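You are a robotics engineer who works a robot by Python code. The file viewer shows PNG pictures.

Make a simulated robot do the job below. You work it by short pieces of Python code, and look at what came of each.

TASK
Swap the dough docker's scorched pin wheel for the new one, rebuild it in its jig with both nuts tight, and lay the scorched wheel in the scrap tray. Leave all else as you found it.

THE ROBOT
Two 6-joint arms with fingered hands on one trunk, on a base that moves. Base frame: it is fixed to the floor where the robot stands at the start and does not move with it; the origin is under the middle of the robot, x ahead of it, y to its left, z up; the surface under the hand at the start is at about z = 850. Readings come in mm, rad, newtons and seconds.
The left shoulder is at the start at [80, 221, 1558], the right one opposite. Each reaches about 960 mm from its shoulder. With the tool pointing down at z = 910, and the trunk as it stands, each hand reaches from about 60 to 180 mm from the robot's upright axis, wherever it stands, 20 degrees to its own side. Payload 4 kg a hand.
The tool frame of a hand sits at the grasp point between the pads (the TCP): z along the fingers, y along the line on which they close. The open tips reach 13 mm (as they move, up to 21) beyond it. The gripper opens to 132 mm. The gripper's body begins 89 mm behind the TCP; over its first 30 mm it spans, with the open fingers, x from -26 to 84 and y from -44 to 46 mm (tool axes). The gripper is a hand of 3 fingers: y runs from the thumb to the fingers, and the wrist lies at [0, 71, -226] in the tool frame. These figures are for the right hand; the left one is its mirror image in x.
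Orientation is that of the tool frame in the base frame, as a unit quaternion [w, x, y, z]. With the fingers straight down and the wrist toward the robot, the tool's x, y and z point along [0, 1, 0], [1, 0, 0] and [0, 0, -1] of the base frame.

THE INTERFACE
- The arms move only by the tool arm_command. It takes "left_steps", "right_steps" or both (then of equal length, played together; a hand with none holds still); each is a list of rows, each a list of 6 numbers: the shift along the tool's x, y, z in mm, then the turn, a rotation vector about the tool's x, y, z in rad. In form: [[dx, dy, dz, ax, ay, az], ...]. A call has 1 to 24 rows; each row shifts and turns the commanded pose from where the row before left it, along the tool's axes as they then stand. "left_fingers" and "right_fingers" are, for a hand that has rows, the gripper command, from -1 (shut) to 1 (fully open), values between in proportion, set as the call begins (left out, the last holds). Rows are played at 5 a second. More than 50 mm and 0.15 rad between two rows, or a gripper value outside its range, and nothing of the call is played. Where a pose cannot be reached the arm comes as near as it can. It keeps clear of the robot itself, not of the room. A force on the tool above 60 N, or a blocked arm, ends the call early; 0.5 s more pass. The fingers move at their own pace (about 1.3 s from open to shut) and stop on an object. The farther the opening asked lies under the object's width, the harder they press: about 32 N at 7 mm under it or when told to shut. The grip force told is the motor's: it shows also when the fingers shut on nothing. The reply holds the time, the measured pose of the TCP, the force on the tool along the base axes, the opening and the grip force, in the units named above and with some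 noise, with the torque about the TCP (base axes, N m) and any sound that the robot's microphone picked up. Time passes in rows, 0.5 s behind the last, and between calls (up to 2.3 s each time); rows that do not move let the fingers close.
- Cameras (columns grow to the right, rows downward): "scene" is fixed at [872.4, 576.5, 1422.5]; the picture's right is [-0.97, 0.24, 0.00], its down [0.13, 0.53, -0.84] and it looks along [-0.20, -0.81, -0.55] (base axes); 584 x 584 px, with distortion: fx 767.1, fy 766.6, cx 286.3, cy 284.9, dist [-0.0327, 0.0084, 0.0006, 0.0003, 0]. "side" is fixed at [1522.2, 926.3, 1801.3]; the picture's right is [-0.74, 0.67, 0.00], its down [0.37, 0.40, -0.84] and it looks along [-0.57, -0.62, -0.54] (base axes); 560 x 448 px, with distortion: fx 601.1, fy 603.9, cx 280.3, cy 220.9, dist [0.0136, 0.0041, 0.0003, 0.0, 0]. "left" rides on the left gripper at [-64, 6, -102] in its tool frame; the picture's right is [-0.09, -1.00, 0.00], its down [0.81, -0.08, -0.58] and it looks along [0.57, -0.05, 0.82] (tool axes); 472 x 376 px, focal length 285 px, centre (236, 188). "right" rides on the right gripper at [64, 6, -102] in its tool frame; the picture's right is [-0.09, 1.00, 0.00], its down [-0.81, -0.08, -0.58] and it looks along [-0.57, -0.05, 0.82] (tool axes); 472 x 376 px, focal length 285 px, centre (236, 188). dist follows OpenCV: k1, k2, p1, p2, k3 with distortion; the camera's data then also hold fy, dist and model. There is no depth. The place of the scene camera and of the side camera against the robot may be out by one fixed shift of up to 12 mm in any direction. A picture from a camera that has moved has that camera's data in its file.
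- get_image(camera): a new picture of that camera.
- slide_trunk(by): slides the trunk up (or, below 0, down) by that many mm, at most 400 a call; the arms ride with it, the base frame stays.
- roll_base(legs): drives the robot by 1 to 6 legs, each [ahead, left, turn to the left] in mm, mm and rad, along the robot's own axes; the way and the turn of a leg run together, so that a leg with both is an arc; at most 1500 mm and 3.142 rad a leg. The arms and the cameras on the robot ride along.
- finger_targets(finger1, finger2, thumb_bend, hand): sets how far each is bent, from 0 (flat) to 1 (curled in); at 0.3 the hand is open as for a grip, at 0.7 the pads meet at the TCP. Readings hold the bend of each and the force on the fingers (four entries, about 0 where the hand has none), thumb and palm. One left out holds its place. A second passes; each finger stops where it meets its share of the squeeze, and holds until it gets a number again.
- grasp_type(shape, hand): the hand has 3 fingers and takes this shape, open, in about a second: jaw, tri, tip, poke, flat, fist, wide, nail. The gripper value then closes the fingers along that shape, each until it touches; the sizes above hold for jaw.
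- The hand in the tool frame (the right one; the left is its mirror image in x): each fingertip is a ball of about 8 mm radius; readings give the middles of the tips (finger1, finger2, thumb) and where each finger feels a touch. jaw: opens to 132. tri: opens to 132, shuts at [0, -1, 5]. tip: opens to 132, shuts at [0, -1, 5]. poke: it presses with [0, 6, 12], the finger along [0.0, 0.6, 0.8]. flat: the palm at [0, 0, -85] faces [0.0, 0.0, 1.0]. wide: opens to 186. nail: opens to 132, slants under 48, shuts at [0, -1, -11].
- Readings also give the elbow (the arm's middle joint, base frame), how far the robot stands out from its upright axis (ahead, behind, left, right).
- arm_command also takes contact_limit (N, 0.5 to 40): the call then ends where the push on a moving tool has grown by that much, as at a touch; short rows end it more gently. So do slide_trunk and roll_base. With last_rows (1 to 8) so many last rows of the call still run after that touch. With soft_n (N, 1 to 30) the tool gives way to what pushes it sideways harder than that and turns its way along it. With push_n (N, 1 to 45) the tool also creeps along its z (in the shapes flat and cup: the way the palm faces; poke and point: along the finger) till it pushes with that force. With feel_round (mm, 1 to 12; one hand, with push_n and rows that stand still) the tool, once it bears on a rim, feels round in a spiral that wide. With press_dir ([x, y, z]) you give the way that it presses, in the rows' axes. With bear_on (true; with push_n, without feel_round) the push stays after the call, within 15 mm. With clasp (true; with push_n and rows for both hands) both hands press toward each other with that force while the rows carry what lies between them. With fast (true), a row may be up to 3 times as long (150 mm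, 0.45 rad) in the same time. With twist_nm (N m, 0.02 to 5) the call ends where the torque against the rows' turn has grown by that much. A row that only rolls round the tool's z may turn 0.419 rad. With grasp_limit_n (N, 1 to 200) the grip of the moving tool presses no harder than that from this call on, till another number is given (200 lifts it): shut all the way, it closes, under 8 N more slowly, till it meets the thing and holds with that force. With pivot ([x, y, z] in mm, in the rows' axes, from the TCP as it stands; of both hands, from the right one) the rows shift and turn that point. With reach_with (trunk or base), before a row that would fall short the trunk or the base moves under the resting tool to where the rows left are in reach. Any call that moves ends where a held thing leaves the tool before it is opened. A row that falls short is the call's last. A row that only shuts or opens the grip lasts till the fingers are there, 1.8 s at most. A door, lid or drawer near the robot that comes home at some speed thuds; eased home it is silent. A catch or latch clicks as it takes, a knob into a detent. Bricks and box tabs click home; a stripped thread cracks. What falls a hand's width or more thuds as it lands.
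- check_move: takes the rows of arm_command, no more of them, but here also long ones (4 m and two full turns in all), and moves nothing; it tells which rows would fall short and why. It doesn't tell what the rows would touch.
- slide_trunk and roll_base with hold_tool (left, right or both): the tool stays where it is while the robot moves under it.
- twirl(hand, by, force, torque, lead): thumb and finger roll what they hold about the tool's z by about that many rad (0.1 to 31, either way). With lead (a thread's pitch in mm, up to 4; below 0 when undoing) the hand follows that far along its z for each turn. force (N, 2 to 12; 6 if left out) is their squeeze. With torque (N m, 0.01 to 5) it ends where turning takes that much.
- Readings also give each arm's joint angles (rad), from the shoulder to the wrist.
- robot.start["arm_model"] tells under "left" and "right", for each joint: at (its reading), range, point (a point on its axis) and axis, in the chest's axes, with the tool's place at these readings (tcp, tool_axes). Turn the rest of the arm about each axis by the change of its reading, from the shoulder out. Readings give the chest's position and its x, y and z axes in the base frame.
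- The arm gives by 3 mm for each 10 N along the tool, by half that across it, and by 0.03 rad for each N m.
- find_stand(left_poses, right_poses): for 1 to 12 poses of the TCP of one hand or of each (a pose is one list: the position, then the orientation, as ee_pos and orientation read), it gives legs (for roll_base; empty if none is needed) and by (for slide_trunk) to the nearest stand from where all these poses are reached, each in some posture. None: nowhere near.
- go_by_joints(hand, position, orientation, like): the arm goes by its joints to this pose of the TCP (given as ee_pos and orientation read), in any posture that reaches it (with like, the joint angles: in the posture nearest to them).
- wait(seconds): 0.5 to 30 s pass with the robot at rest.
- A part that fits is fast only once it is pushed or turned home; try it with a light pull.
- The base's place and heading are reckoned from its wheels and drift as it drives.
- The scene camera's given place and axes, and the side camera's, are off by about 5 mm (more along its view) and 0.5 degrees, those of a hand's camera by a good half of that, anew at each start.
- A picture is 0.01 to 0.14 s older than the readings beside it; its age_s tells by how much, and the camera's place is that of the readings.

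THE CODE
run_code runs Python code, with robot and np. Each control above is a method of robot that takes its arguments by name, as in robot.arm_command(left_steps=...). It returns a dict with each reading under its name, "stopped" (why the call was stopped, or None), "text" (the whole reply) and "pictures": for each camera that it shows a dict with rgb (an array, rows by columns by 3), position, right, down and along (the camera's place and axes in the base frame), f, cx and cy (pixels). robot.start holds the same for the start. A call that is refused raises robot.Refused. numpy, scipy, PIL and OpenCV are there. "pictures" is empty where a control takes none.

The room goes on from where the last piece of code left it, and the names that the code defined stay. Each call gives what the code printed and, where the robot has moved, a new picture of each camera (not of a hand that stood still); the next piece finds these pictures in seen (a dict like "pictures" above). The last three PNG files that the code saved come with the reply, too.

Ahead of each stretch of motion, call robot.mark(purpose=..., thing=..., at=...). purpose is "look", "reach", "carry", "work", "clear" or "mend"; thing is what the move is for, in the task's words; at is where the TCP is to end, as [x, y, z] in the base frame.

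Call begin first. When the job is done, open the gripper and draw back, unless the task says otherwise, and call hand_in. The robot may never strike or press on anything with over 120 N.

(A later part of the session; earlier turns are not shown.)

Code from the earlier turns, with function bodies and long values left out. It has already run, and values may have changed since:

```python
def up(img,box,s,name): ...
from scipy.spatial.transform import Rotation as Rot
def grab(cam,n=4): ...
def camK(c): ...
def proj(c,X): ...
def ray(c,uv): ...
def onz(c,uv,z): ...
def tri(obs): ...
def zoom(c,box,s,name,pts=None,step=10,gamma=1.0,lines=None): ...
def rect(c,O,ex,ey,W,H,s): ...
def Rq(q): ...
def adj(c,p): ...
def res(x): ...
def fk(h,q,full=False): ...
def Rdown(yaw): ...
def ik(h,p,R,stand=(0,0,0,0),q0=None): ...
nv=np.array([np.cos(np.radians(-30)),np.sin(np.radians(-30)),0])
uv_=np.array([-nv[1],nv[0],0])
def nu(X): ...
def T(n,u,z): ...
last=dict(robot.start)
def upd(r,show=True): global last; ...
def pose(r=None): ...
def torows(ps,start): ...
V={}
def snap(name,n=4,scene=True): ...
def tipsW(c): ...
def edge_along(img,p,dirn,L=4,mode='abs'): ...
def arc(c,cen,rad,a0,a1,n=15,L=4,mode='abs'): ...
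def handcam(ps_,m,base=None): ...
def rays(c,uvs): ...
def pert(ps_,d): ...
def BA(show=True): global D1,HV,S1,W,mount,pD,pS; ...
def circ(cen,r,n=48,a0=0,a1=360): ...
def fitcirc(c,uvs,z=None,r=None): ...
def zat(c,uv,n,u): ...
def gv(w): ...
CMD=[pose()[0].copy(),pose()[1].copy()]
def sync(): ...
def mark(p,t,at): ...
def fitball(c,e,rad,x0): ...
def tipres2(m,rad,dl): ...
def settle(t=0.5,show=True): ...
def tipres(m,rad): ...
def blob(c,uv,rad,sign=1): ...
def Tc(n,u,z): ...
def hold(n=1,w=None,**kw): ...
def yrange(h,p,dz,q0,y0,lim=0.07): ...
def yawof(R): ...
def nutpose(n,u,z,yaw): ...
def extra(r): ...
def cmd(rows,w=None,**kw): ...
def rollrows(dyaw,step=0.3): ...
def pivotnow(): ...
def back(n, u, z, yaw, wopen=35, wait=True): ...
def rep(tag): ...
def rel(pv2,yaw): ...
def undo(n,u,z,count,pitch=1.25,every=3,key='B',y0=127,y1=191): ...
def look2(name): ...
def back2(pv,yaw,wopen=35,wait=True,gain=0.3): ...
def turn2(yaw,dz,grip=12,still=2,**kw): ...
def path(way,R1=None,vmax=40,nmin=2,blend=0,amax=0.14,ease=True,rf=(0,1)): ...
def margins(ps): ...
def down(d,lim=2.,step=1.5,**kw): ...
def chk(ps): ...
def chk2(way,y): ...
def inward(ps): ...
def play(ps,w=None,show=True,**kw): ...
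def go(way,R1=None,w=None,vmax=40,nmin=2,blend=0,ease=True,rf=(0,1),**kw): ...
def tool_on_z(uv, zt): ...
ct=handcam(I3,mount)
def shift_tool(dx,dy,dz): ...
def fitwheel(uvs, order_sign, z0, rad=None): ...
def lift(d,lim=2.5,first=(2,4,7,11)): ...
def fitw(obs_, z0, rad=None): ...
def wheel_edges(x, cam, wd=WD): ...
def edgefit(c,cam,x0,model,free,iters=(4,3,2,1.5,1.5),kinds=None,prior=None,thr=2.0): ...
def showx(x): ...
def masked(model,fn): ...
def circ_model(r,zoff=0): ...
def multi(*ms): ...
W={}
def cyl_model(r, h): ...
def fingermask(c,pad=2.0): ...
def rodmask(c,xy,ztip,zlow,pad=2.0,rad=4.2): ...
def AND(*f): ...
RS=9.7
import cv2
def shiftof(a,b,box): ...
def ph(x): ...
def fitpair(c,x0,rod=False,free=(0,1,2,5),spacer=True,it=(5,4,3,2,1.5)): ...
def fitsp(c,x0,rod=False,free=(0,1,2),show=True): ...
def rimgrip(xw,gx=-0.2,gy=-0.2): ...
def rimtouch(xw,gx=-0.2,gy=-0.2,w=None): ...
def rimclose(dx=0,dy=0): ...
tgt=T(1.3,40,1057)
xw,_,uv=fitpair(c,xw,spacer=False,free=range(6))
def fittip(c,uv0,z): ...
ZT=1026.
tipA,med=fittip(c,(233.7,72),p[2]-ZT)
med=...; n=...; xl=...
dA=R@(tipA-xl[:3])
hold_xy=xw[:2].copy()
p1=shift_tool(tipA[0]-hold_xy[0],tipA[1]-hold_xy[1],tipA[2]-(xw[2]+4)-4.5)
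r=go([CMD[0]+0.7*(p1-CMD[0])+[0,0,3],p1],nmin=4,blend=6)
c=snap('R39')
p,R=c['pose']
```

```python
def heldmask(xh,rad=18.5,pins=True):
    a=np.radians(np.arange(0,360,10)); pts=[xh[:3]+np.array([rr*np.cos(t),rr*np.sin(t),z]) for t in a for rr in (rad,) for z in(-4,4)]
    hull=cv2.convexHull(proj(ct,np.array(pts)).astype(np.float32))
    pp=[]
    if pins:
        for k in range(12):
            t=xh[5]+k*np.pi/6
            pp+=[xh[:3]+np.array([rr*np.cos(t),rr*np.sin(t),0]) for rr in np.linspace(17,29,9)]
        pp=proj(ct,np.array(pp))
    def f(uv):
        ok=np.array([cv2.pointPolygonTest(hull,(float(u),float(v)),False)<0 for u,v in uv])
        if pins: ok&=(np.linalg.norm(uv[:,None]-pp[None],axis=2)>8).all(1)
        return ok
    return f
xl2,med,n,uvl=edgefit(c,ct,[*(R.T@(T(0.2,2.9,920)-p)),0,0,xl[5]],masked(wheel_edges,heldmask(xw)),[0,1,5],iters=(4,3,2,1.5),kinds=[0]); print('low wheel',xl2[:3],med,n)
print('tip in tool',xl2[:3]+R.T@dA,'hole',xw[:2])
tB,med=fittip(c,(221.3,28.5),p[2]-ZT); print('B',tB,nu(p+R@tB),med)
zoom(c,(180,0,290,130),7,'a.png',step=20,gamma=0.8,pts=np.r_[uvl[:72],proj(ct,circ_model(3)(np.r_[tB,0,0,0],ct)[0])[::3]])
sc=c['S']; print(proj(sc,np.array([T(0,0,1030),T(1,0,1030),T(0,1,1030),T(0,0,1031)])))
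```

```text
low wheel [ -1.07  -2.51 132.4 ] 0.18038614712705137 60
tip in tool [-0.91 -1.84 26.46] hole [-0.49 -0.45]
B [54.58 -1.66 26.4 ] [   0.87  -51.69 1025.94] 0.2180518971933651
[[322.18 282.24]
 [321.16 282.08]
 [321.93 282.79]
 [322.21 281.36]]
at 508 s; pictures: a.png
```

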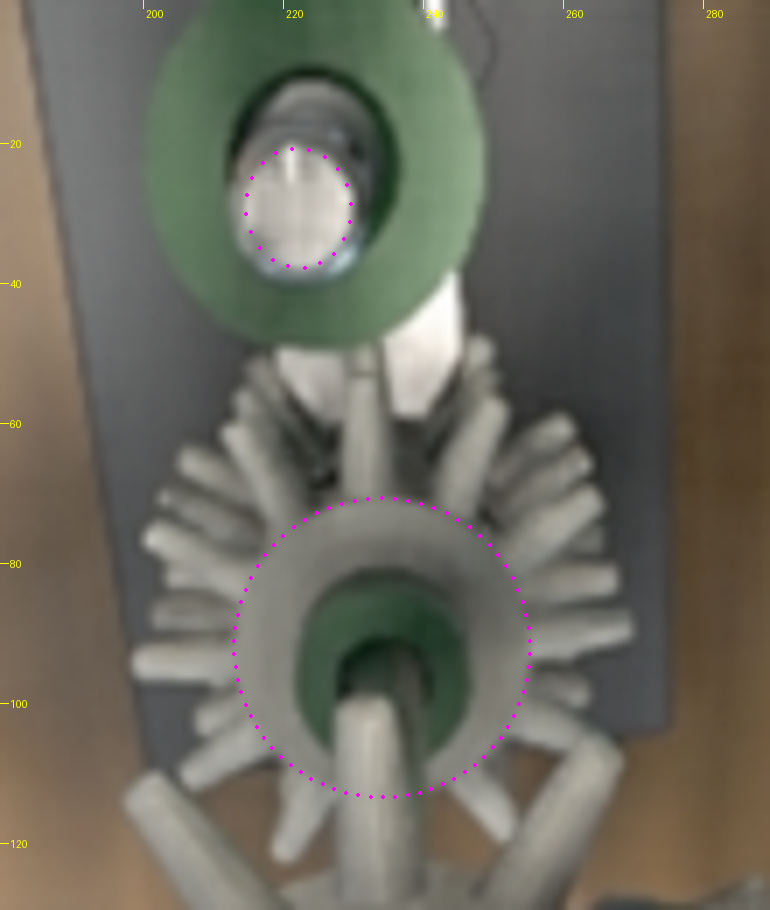

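```python
AB=R@(xl2[:3]+R.T@dA-tB); AB[2]=0
def thread(dx,dy,gap,n_in=9):
    p1=shift_tool(dx,dy,0)
    zs=[0.8,1.8]+list(np.arange(3.0,gap+n_in,1.5))
    r=play([(p1-[0,0,z],CMD[1]) for z in zs],contact_limit=1.8)
    return r
r=thread(-0.4,-1.3,4.5)
c=snap('R40'); p,R=c['pose']
zoom(c,(160,90,330,250),5.5,'a.png',step=20,gamma=0.8)
zoom(c['S'],(280,240,370,330),10,'b.png',step=10,gamma=0.7)
```

```text
t 509.9 nu [   1.22    1.28 1040.4 ] yaw 150.1 tilt [0. 0.] F [0.7, 0.3, -0.3] T [-0.01, 0.02, -0.02] w 13.0 g 6.0 stop: None
   meas-cmd [ 0.53 -2.25  1.46] tips [[11.6, 15.1, 5.8], [-11.7, 15.2, 5.6], [-0.6, -16.1, 4.6]] ff [2.9, 2.9, 0.1, 0.1, 5.4, 0.0] chest z 1582.2
    ["right joints allow a turn about the tool's z of: [0.698, -0.873]"]
at 510 s; pictures: scene, right, side, a.png, b.png
```

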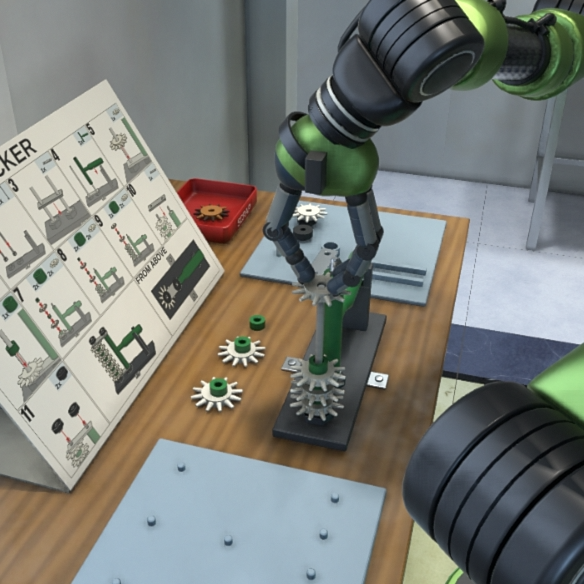

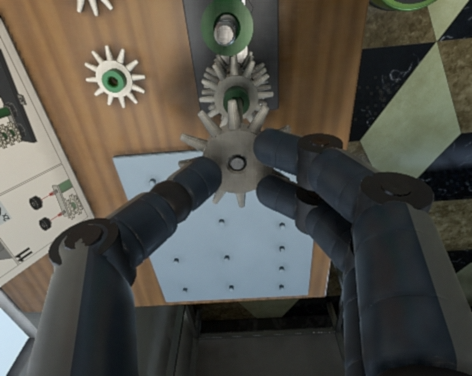

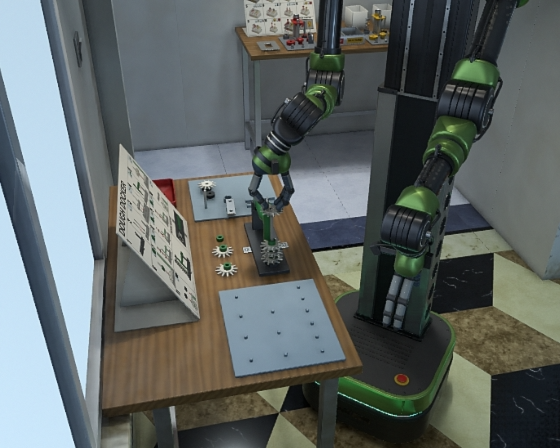

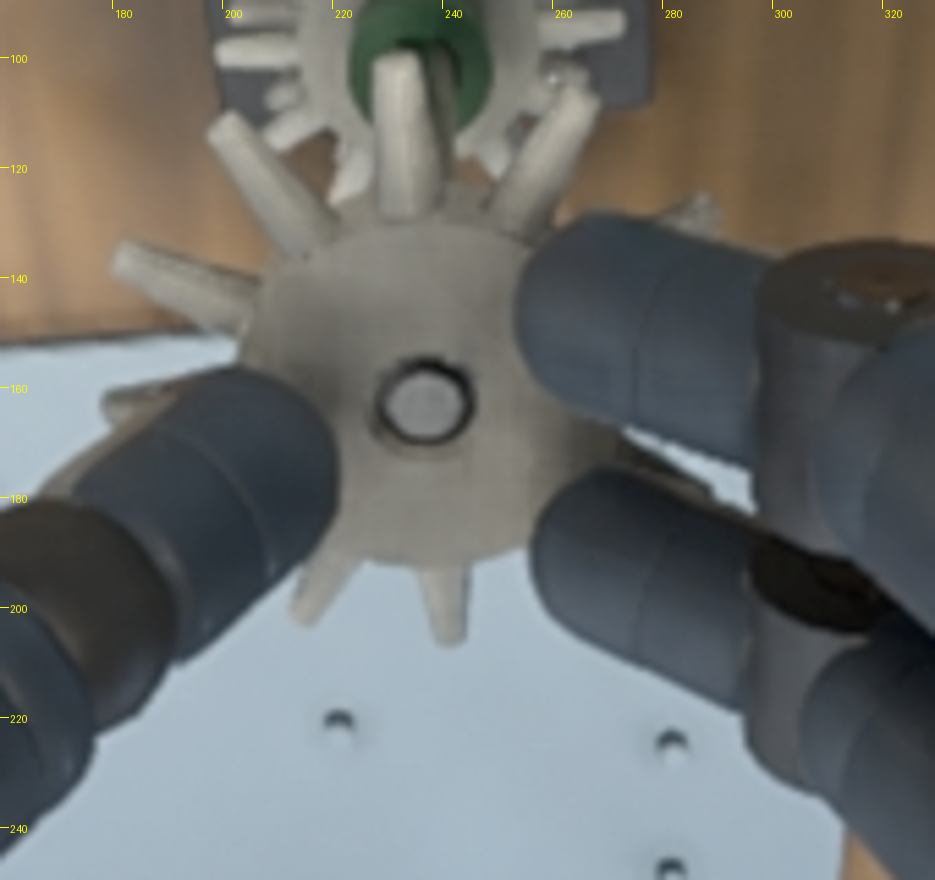

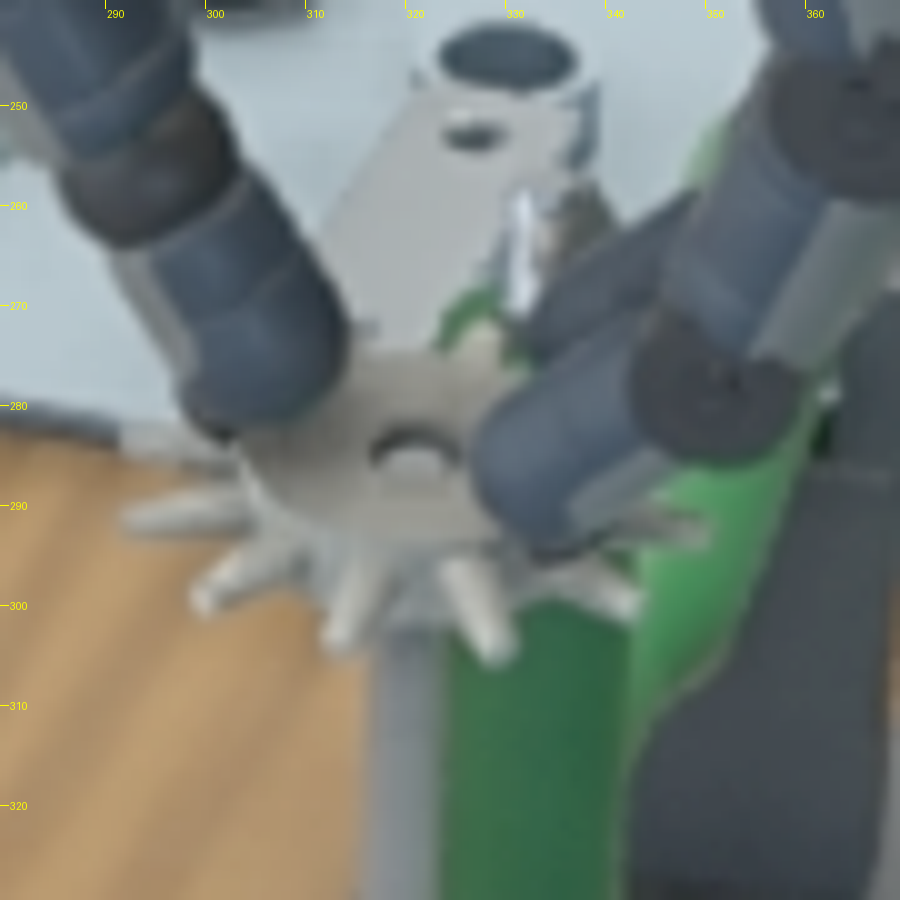

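```python
def slide_seat(zseat,dn=0.0,du=0.0,lim=2.0):
    off=pose()[0][2]-CMD[0][2]
    p0=CMD[0].copy(); d=p0[2]+off-(zseat+4.5); n=max(1,int(np.ceil(d/5.)))
    lat=dn*nv+du*uv_
    ps=[(p0+lat*(i+1)/n-[0,0,d*(i+1)/n],CMD[1]) for i in range(n)]
    ps+=[(ps[-1][0]-[0,0,1.2*k],CMD[1]) for k in range(1,min(9,24-n+1))]
    r=play(ps,contact_limit=lim)
    if not r['stopped']: r=down(4,lim=lim,step=1.0)
    return r
r=slide_seat(957.3,0.5,0.3)
print(last.get('right_touch'))
c=snap('R41')
zoom(c['S'],(270,290,380,400),8,'b.png',step=20,gamma=0.7)
```

```text
t 514.8 nu [  1.79   2.3  958.3 ] yaw 150.1 tilt [-0.   0.2] F [-0.6, 0.9, -0.7] T [0.01, 0.0, -0.03] w 13.0 g 6.2 stop: stopped in row 22 (right hand): the force on the tool changed by as much as was asked; the commanded pose now lies on the row's line, as far along as the tool got
   meas-cmd [0. 0. 0.] tips [[11.6, 15.1, 5.8], [-11.7, 15.2, 5.6], [-0.6, -16.1, 4.6]] ff [3.3, 2.9, 0.0, 0.0, 5.5, 0.0] chest z 1582.1
    ["right joints allow a turn about the tool's z of: [1.222, -0.873]", "stopped in row 22 (right hand): the force on the tool changed by as much as was asked; the commanded pose now lies on the row's line, as far along as the tool got"]
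[[6.7, 13.6, 13.9], [-7.5, 13.5, 13.8], [-0.2, -16.4, 15.1]]
at 515 s; pictures: scene, right, side, b.png
```

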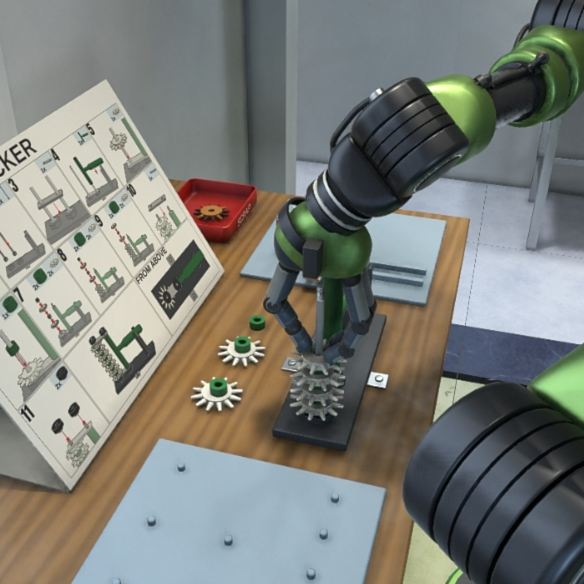

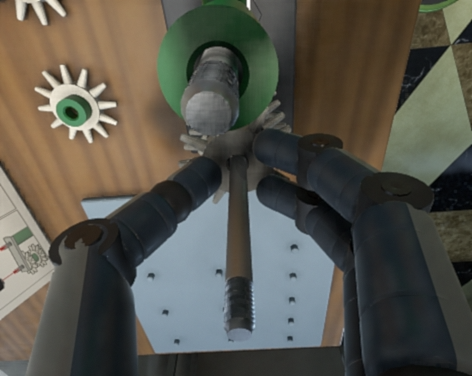

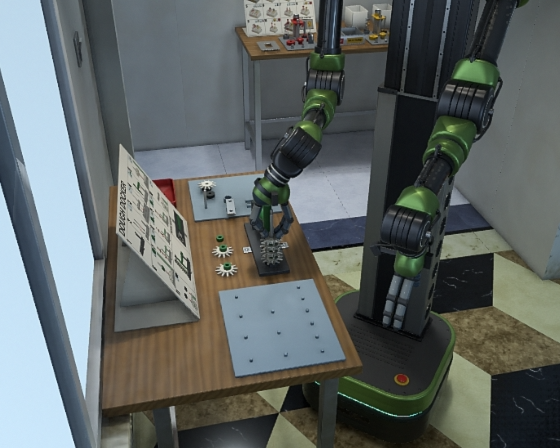

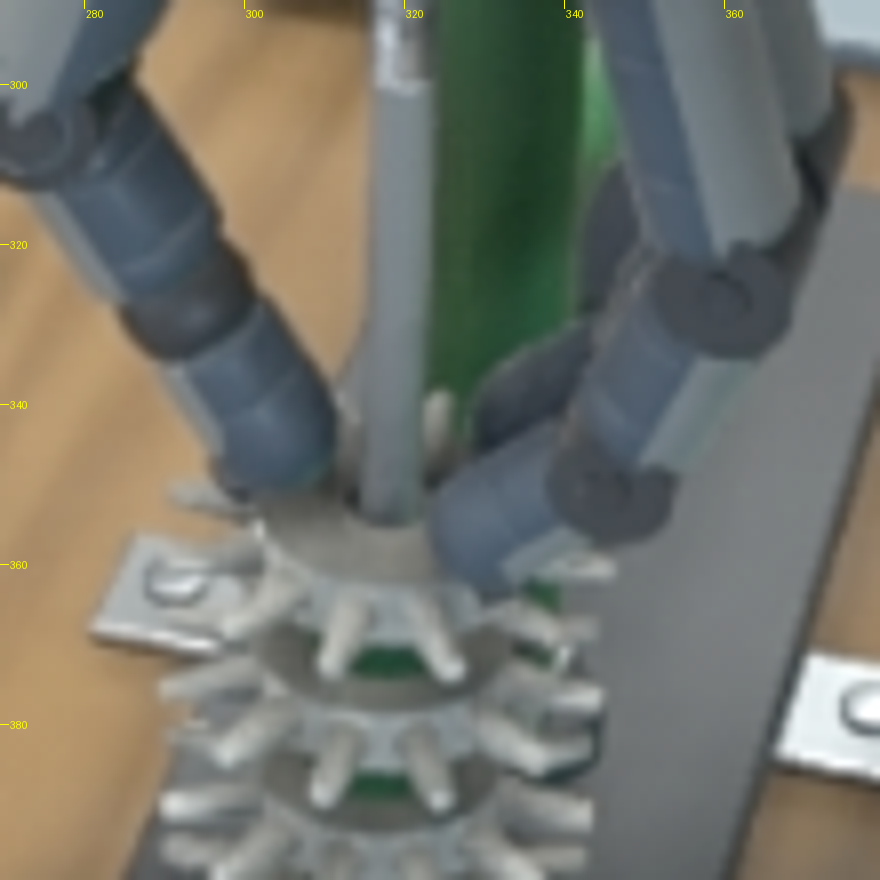

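```python
RY=Rdown(150)
def leave_rod(thing,w=23):
    mark('clear',thing,CMD[0]*[1,1,0]+[0,0,1055])
    hold(1,w=w,show=False)
    ztop=1048
    p0=CMD[0].copy()
    return [p0*[1,1,0]+[0,0,ztop+10]]
def over(X,gy,h,R1=RY): return X+np.array([0,0,h])-R1@np.array([0,gy,0])
way=leave_rod('new pin wheel')
tgt=over(W['S2'],2.3,22)
mark('reach','spacer',tgt-[0,0,19])
r=go(way+[T(22,1,1062),T(75,-3,1050),T(114,-5,975),tgt],RY,vmax=40,blend=14)
c=snap('R42'); p,R=c['pose']
xw,xs,uv=fitpair(c,[*(R.T@(W['W3'][0]-p)),0,0,0.02])
xs,uv2=fitsp(c,xs)
zoom(c,(160,70,330,230),5.5,'a.png',step=20,gamma=0.8,pts=np.r_[uv,uv2])
zoom(c['S'],(270,290,380,430),6,'b.png',step=20,gamma=0.7)
```

```text
["right joints allow a turn about the tool's z of: [1.222, -0.873]"]
t 518.7 nu [117.24  -5.87 892.7 ] yaw 149.6 tilt [0.2 0. ] F [-0.7, -0.5, 0.8] T [0.01, -0.01, -0.02] w 23.2 g 0.0 stop: None
   meas-cmd [-0.72 -0.26 -2.12] tips [[12.3, 18.3, 5.6], [-12.4, 20.3, 4.9], [0.3, -20.4, 3.4]] ff [0.0, 0.0, 0.0, 0.1, 0.0, 0.0] chest z 1581.6
    ["right joints allow a turn about the tool's z of: [1.745, -0.698]"]
wheel (array([-1.12, -0.9 , 39.14]), array([0., 0.]), np.float64(1.6)) 0.17 127 [118.25  -4.73 853.57]
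spacer [-0.71  1.48 23.14] 0.17 51 [115.83  -5.13 869.56]
spacer [-1.25  1.41 24.17] [0. 0.] 0.15 51 [115.91  -4.59 868.52]
at 519 s; pictures: scene, right, side, a.png, b.png
```

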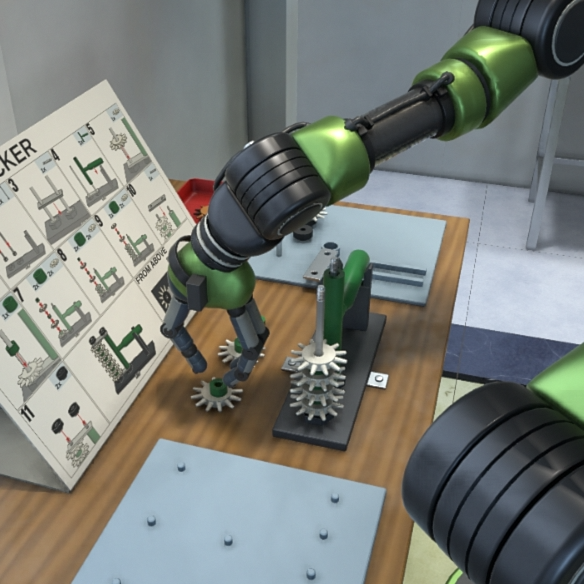

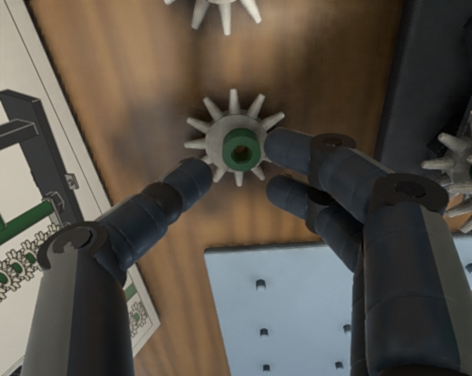

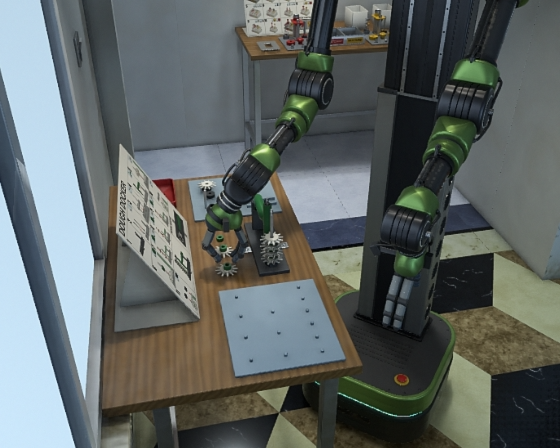

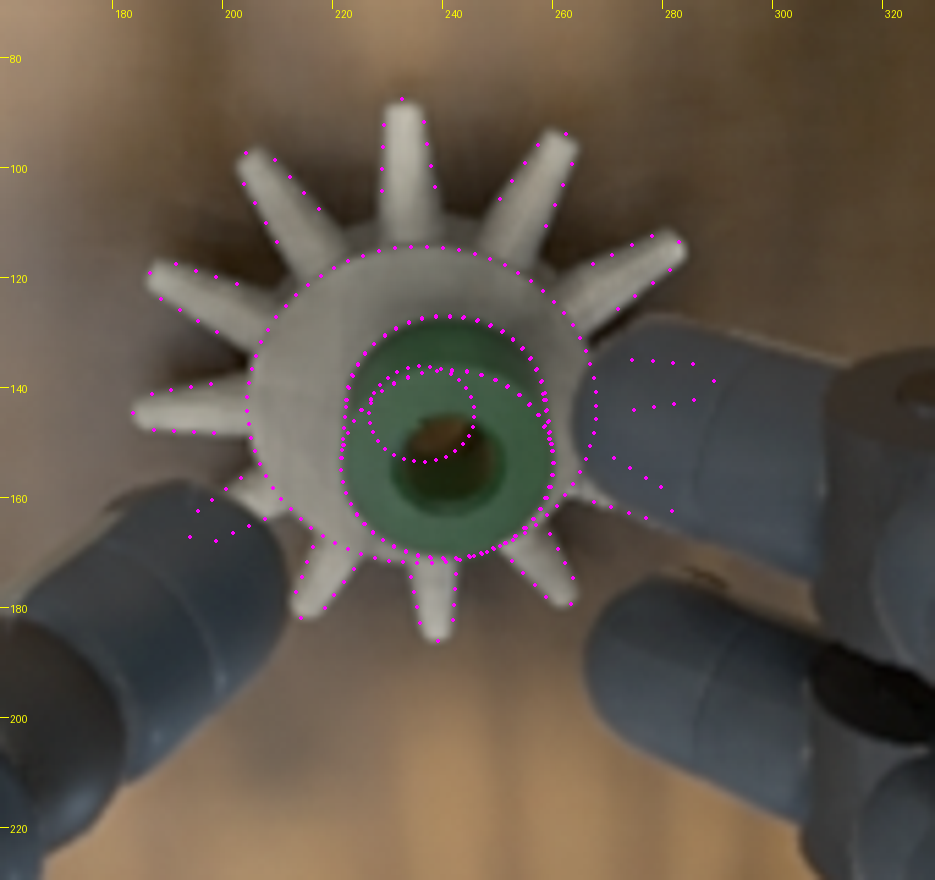

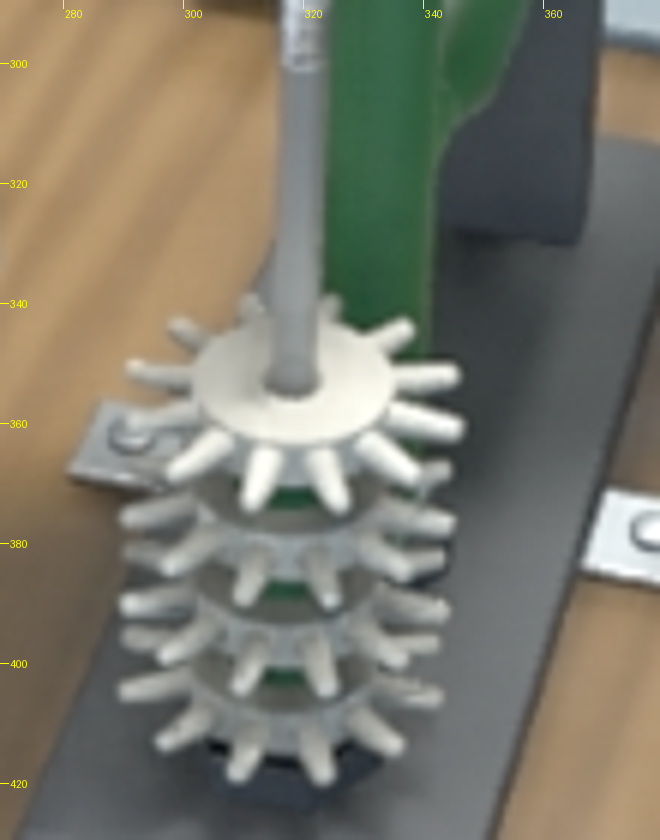

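```python
def spacer_grab(xs,name,ztop=3.7):
    p1=shift_tool(xs[0]+0.3,xs[1]-2.3,xs[2]-ztop-0.6)
    r=go(p1,nmin=4,w=21,contact_limit=2.0)
    c=snap(name)
    a,uv=fitsp(c,[-0.3,2.3,ztop+0.6],free=(0,1)); b,uv=fitsp(c,a)
    zz=0.5*(a[2]+b[2]); a,uv=fitsp(c,[b[0],b[1],zz],free=(0,1))
    zoom(c,(160,90,330,250),5.5,'a.png',step=20,gamma=0.7,pts=uv)
    if abs(a[0]+0.3)>1.6 or abs(a[1]-2.3)>2 or abs(zz-ztop)>2.2: raise RuntimeError('off')
    r=play([(shift_tool(0.7*(a[0]+0.3),0.5*(a[1]-2.3),zz-ztop),CMD[1])]*3,w=8.5,grasp_limit_n=8); print(last.get('right_touch'))
    c=snap(name+'g'); zoom(c,(160,90,330,250),5.5,'b.png',step=20,gamma=0.7)
    return c
c=spacer_grab([-1.0,1.45,23.6],'R43')
```

```text
t 520.3 nu [118.8   -4.97 874.9 ] yaw 149.6 tilt [0.2 0. ] F [0.7, -0.4, -0.2] T [-0.02, 0.01, 0.01] w 21.8 g 0.0 stop: None
   meas-cmd [-0.01 -0.06 -0.62] tips [[11.3, 18.8, 5.5], [-12.0, 18.2, 5.2], [0.3, -20.4, 3.4]] ff [0.0, 0.0, 0.1, 0.0, 0.1, 0.0] chest z 1581.6
    ["right joints allow a turn about the tool's z of: [1.222, -0.698]"]
spacer [-0.26  2.19  4.3 ] [0. 0.] 0.18 52 [116.62  -4.69 870.59]
spacer [-0.75  2.12  5.16] [0. 0.] 0.14 53 [116.7   -4.19 869.73]
spacer [-0.5   2.15  4.73] [0. 0.] 0.13 52 [116.66  -4.44 870.16]
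t 521.3 nu [118.52  -5.48 874.2 ] yaw 149.6 tilt [0.2 0. ] F [-0.1, 0.7, -0.3] T [0.01, -0.01, -0.01] w 12.7 g 7.6 stop: None
   meas-cmd [-0.37 -0.72 -0.29] tips [[11.4, 12.8, 4.6], [-12.7, 12.2, 3.5], [0.0, -13.8, 3.8]] ff [3.2, 2.0, 0.0, 0.0, 5.1, 0.0] chest z 1581.6
    ["right joints allow a turn about the tool's z of: [1.222, -0.698]"]
[[6.9, 8.0, 4.6], [-8.1, 7.5, 3.1], [0.3, -6.4, 3.1]]
at 521 s; pictures: scene, right, side, a.png, b.png
```

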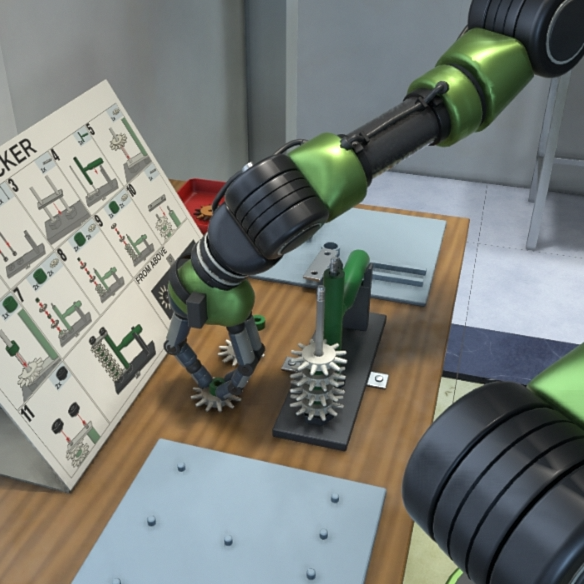

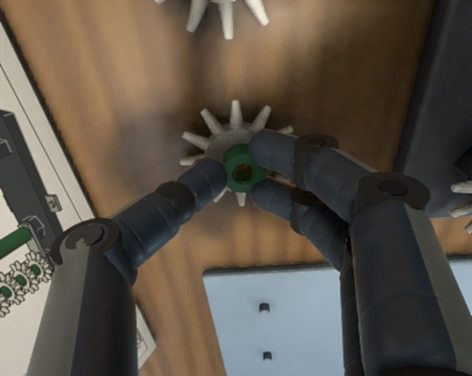

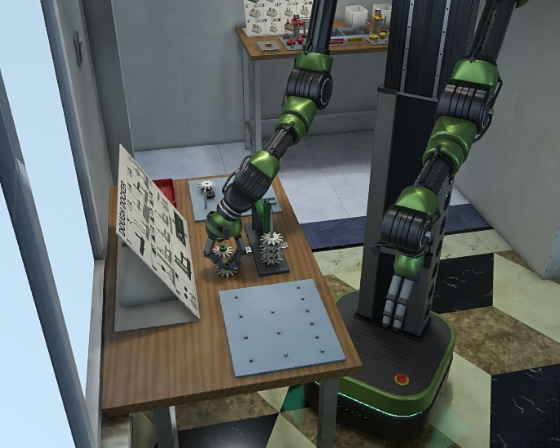

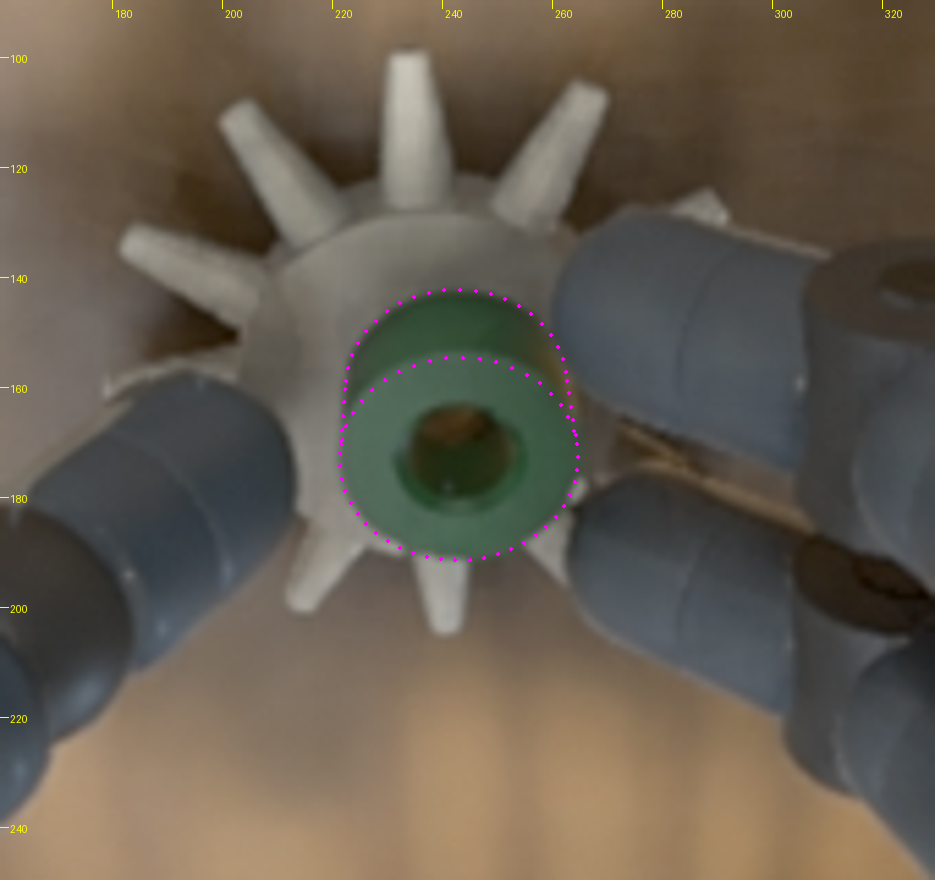

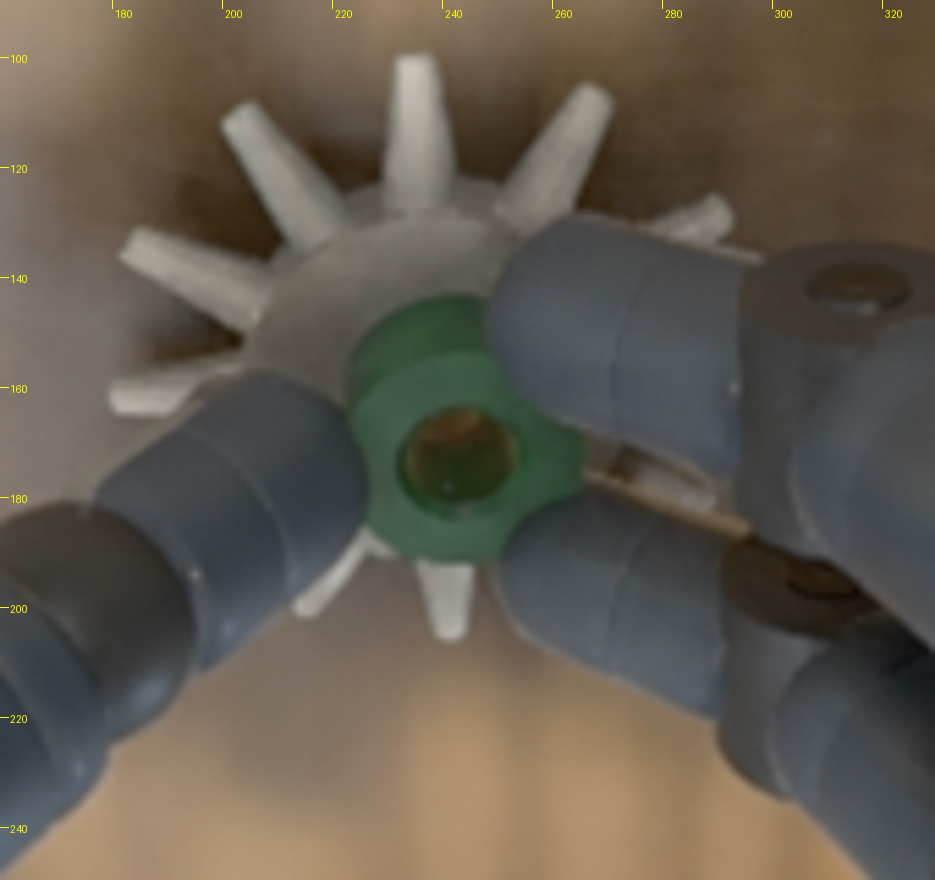

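```python
AT=T(0.6,2.4,1026)
def to_rod(thing,zb,gx,gy,zseat,via):
    tgt=AT+[0,0,zb+5.5]-RY@np.array([gx,gy,0])
    mark('carry',thing,tgt*[1,1,0]+[0,0,zseat])
    return go([CMD[0]+[0,0,25]]+via+[tgt+14*nv+[0,0,9],tgt+[0,0,7],tgt],RY,vmax=33,blend=12)
r=to_rod('spacer',15.7,-0.5,2.2,959,[T(112,-4,975),T(72,0,1048)])
c=snap('R44'); p,R=c['pose']
def sp_full(x,cam):
    P_,Tn,K=cyl_model(RS,12)(x[:6],cam); a=np.radians(np.arange(0,360,12)); Rw=Rot.from_rotvec([x[3],x[4],0]).as_matrix()
    return np.r_[P_,x[:3]+np.c_[5.3*np.cos(a),5.3*np.sin(a),0*a]@Rw.T],np.r_[Tn,np.c_[-np.sin(a),np.cos(a),0*a]@Rw.T],np.r_[K,[4]*len(a)]
def held_sp(c,x0):
    x,med,n,uv=edgefit(c,ct,x0,masked(sp_full,fingermask(c,-2)),[0,1,3,4],iters=(3,2,1.5,1.5),kinds=[0,1,2,3,4],thr=1.0)
    Rw=Rot.from_rotvec([x[3],x[4],0]).as_matrix(); bot=x[:3]+Rw@[0,0,12]
    print('held spacer',x[:3].round(2),np.degrees(x[3:5]).round(1),round(med,2),n,'bottom',bot.round(2)); return x,bot,uv
xh,bot,uv=held_sp(V['R43g'],[-0.5,2.2,3.8,0,0,0])
xh,bot,uv=held_sp(c,xh)
zoom(c,(170,0,310,210),4.6,'a.png',step=20,gamma=0.7,pts=uv)
zoom(c['S'],(280,240,370,330),10,'b.png',step=10,gamma=0.7)
```

```text
t 524.1 nu [   2.11    0.75 1046.9 ] yaw 149.6 tilt [0.3 0.1] F [0.7, 0.3, -0.1] T [0.01, 0.01, 0.03] w 12.5 g 7.5 stop: None
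   meas-cmd [-0.69 -1.15 -0.3 ] tips [[12.3, 12.2, 5.2], [-11.9, 11.1, 3.1], [0.0, -13.8, 3.8]] ff [4.2, 2.3, 0.0, 0.0, 5.9, 0.1] chest z 1581.3
    ["right joints allow a turn about the tool's z of: [0.698, -0.873]"]
held spacer [-0.05  2.37  3.8 ] [ 2.1 -2.7] 0.09 71 bottom [-0.61  1.93 15.78]
held spacer [-0.51  2.27  3.8 ] [ 2.9 -1.7] 0.16 70 bottom [-0.86  1.66 15.78]
at 524 s; pictures: scene, right, side, a.png, b.png
```

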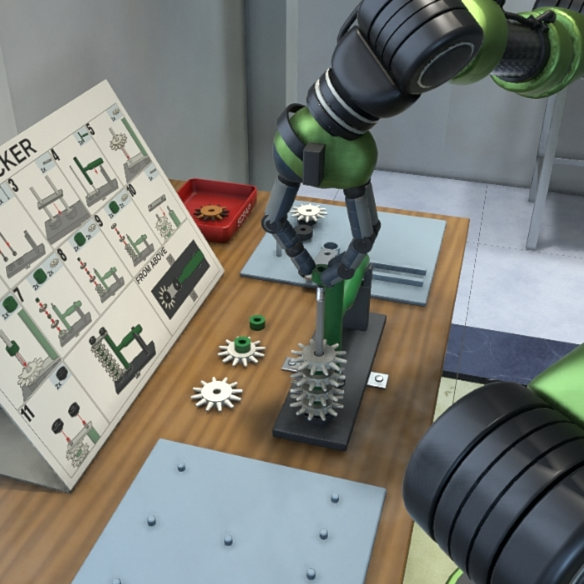

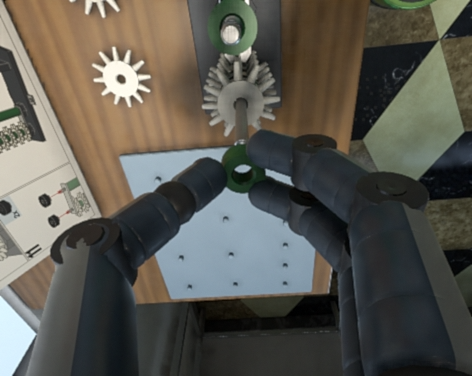

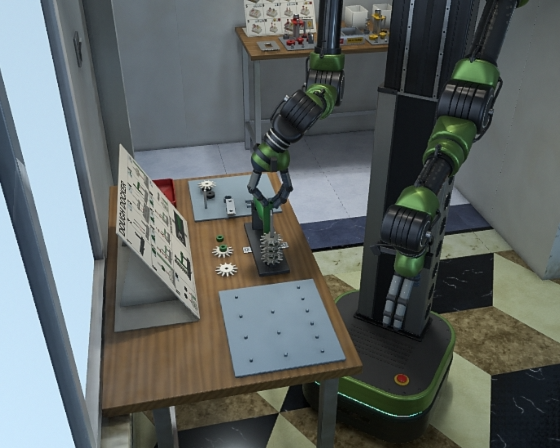

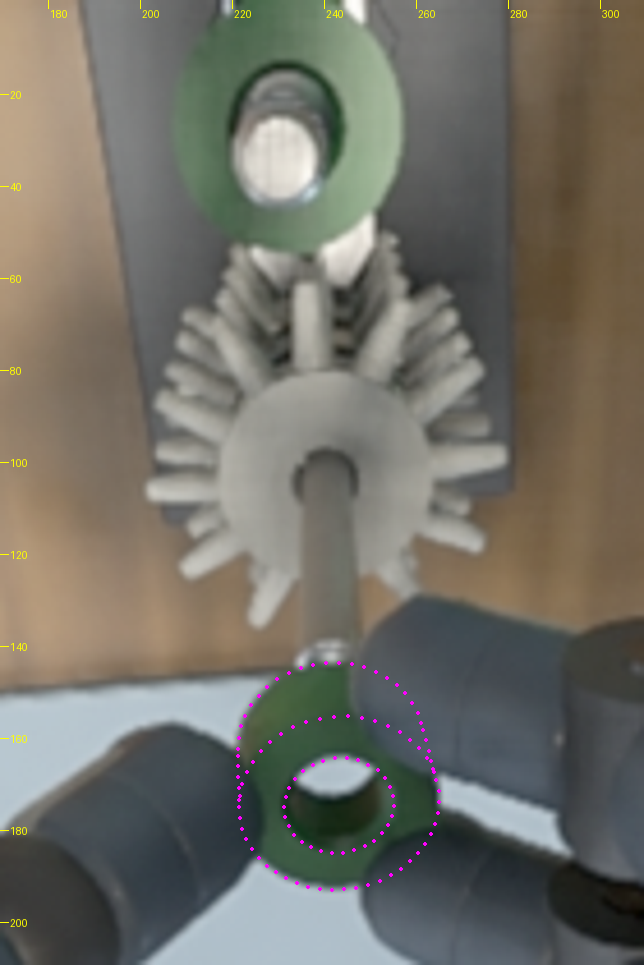

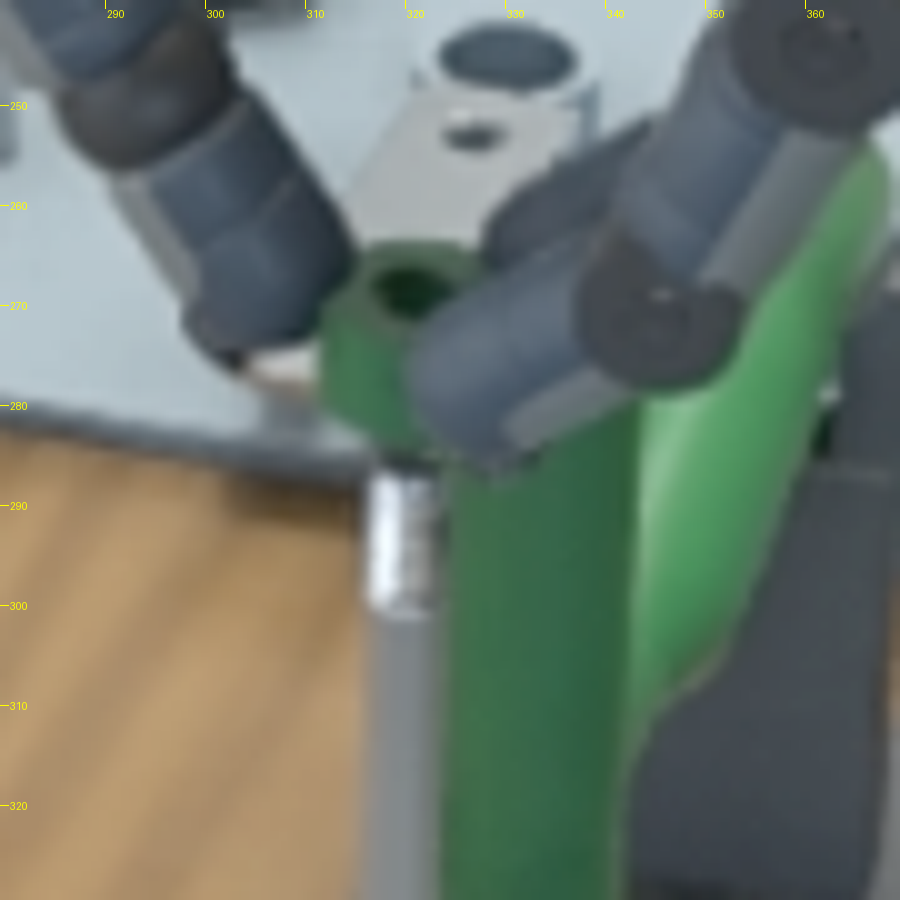

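```python
def tip_est(c,zw,extra=None):
    p,R=c['pose']; zt=p[2]-ZT
    g=proj(ct,np.array([R.T@(AT-AB-p)]))[0]
    # B tip: bright blob near the guess
    im=c['rgb'].astype(float); u0,v0=int(g[0]),int(g[1]); sub=im[max(0,v0-18):v0+18,u0-16:u0+16]; m=(sub.min(2)>0.8*np.percentile(sub.min(2),97))
    vv,uu=np.nonzero(m); g2=(np.median(uu)+u0-16,np.median(vv)+max(0,v0-18))
    xt,med,n,uvb=edgefit(c,ct,[*tool_on_z(g2,zt),0,0,0],circ_model(3),[0,1],iters=(3,2,1.5,1.2))
    eB=xt[:3]+R.T@AB
    mk=AND(fingermask(c),rodmask(c,(0,1),zt,p[2]-zw-4)); 
    if extra: mk=AND(mk,extra)
    xl,med2,n2,uvl=edgefit(c,ct,[*(R.T@(T(0.8,2.6,zw)-p)),0,0,0],masked(wheel_edges,mk),[0,1],iters=(5,4,3,2,1.5),kinds=[0])
    print('from B',eB.round(2),round(med,2),' stack wheel',xl[:3].round(2),round(med2,2),n2)
    return eB,xl[:3],np.r_[uvb[::3],uvl[:72:2]]
eB,eW,uv2=tip_est(c,940)
print('thread start',tool_on_z((240.3,138.5),p[2]-1009.5)-[4,0,0])
zoom(c,(170,0,310,210),4.6,'a.png',step=20,gamma=0.7,pts=uv2)
```

```text
from B [-2.27  1.9  20.98] 0.11  stack wheel [ -2.13   2.06 106.89] 0.2 60
thread start [-2.61  1.54 37.4 ]
at 524 s; pictures: a.png
```

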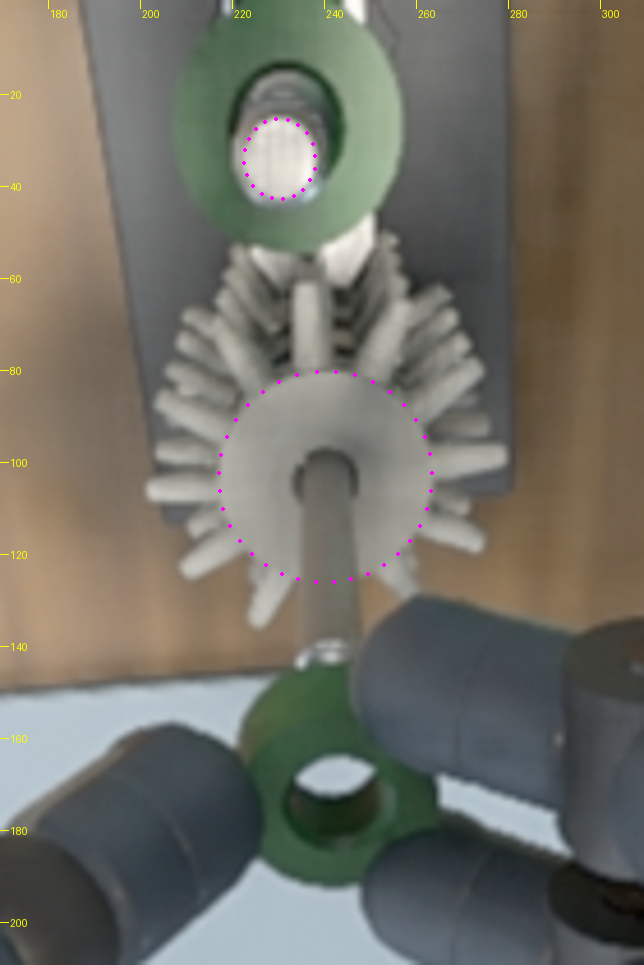

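```python
r=thread(-1.3,0.1,5.2,n_in=13)
c=snap('R45')
zoom(c,(160,90,330,250),5.5,'a.png',step=20,gamma=0.8)
if not r['stopped'] and np.hypot(*last['right_ft_force'][:2])<2:
    r=slide_seat(959.5,0.3,0); print(last.get('right_touch'))
    c=snap('R46')
zoom(c['S'],(270,270,380,400),7,'b.png',step=20,gamma=0.7)
```

```text
t 527.2 nu [   0.72    2.96 1028.1 ] yaw 149.6 tilt [0.2 0. ] F [0.7, -0.2, -0.5] T [0.02, 0.01, 0.02] w 12.5 g 8.0 stop: None
   meas-cmd [-1.98 -0.24 -1.1 ] tips [[12.3, 12.2, 5.2], [-11.9, 11.1, 3.1], [0.0, -13.8, 3.8]] ff [4.0, 2.2, 0.0, 0.0, 5.8, 0.0] chest z 1581.3
    ["right joints allow a turn about the tool's z of: [0.873, -0.873]"]
t 531.9 nu [  1.54   2.74 958.4 ] yaw 149.6 tilt [0.2 0. ] F [-0.5, -0.2, 0.8] T [0.02, 0.0, -0.02] w 11.9 g 7.8 stop: stopped in row 21 (right hand): the force on the tool changed by as much as was asked; the commanded pose now lies on the row's line, as far along as the tool got
   meas-cmd [0. 0. 0.] tips [[12.2, 10.2, 3.1], [-11.3, 10.3, 4.1], [-0.2, -12.2, 2.0]] ff [2.4, 2.1, 0.0, 0.0, 4.3, 0.0] chest z 1581.2
    ["right joints allow a turn about the tool's z of: [1.222, -0.873]", "stopped in row 21 (right hand): the force on the tool changed by as much as was asked; the commanded pose now lies on the row's line, as far along as the tool got"]
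[[8.3, 6.4, 3.7], [-8.1, 7.2, 8.1], [0.1, -6.6, 2.5]]
at 532 s; pictures: scene, right, side, a.png, b.png
```

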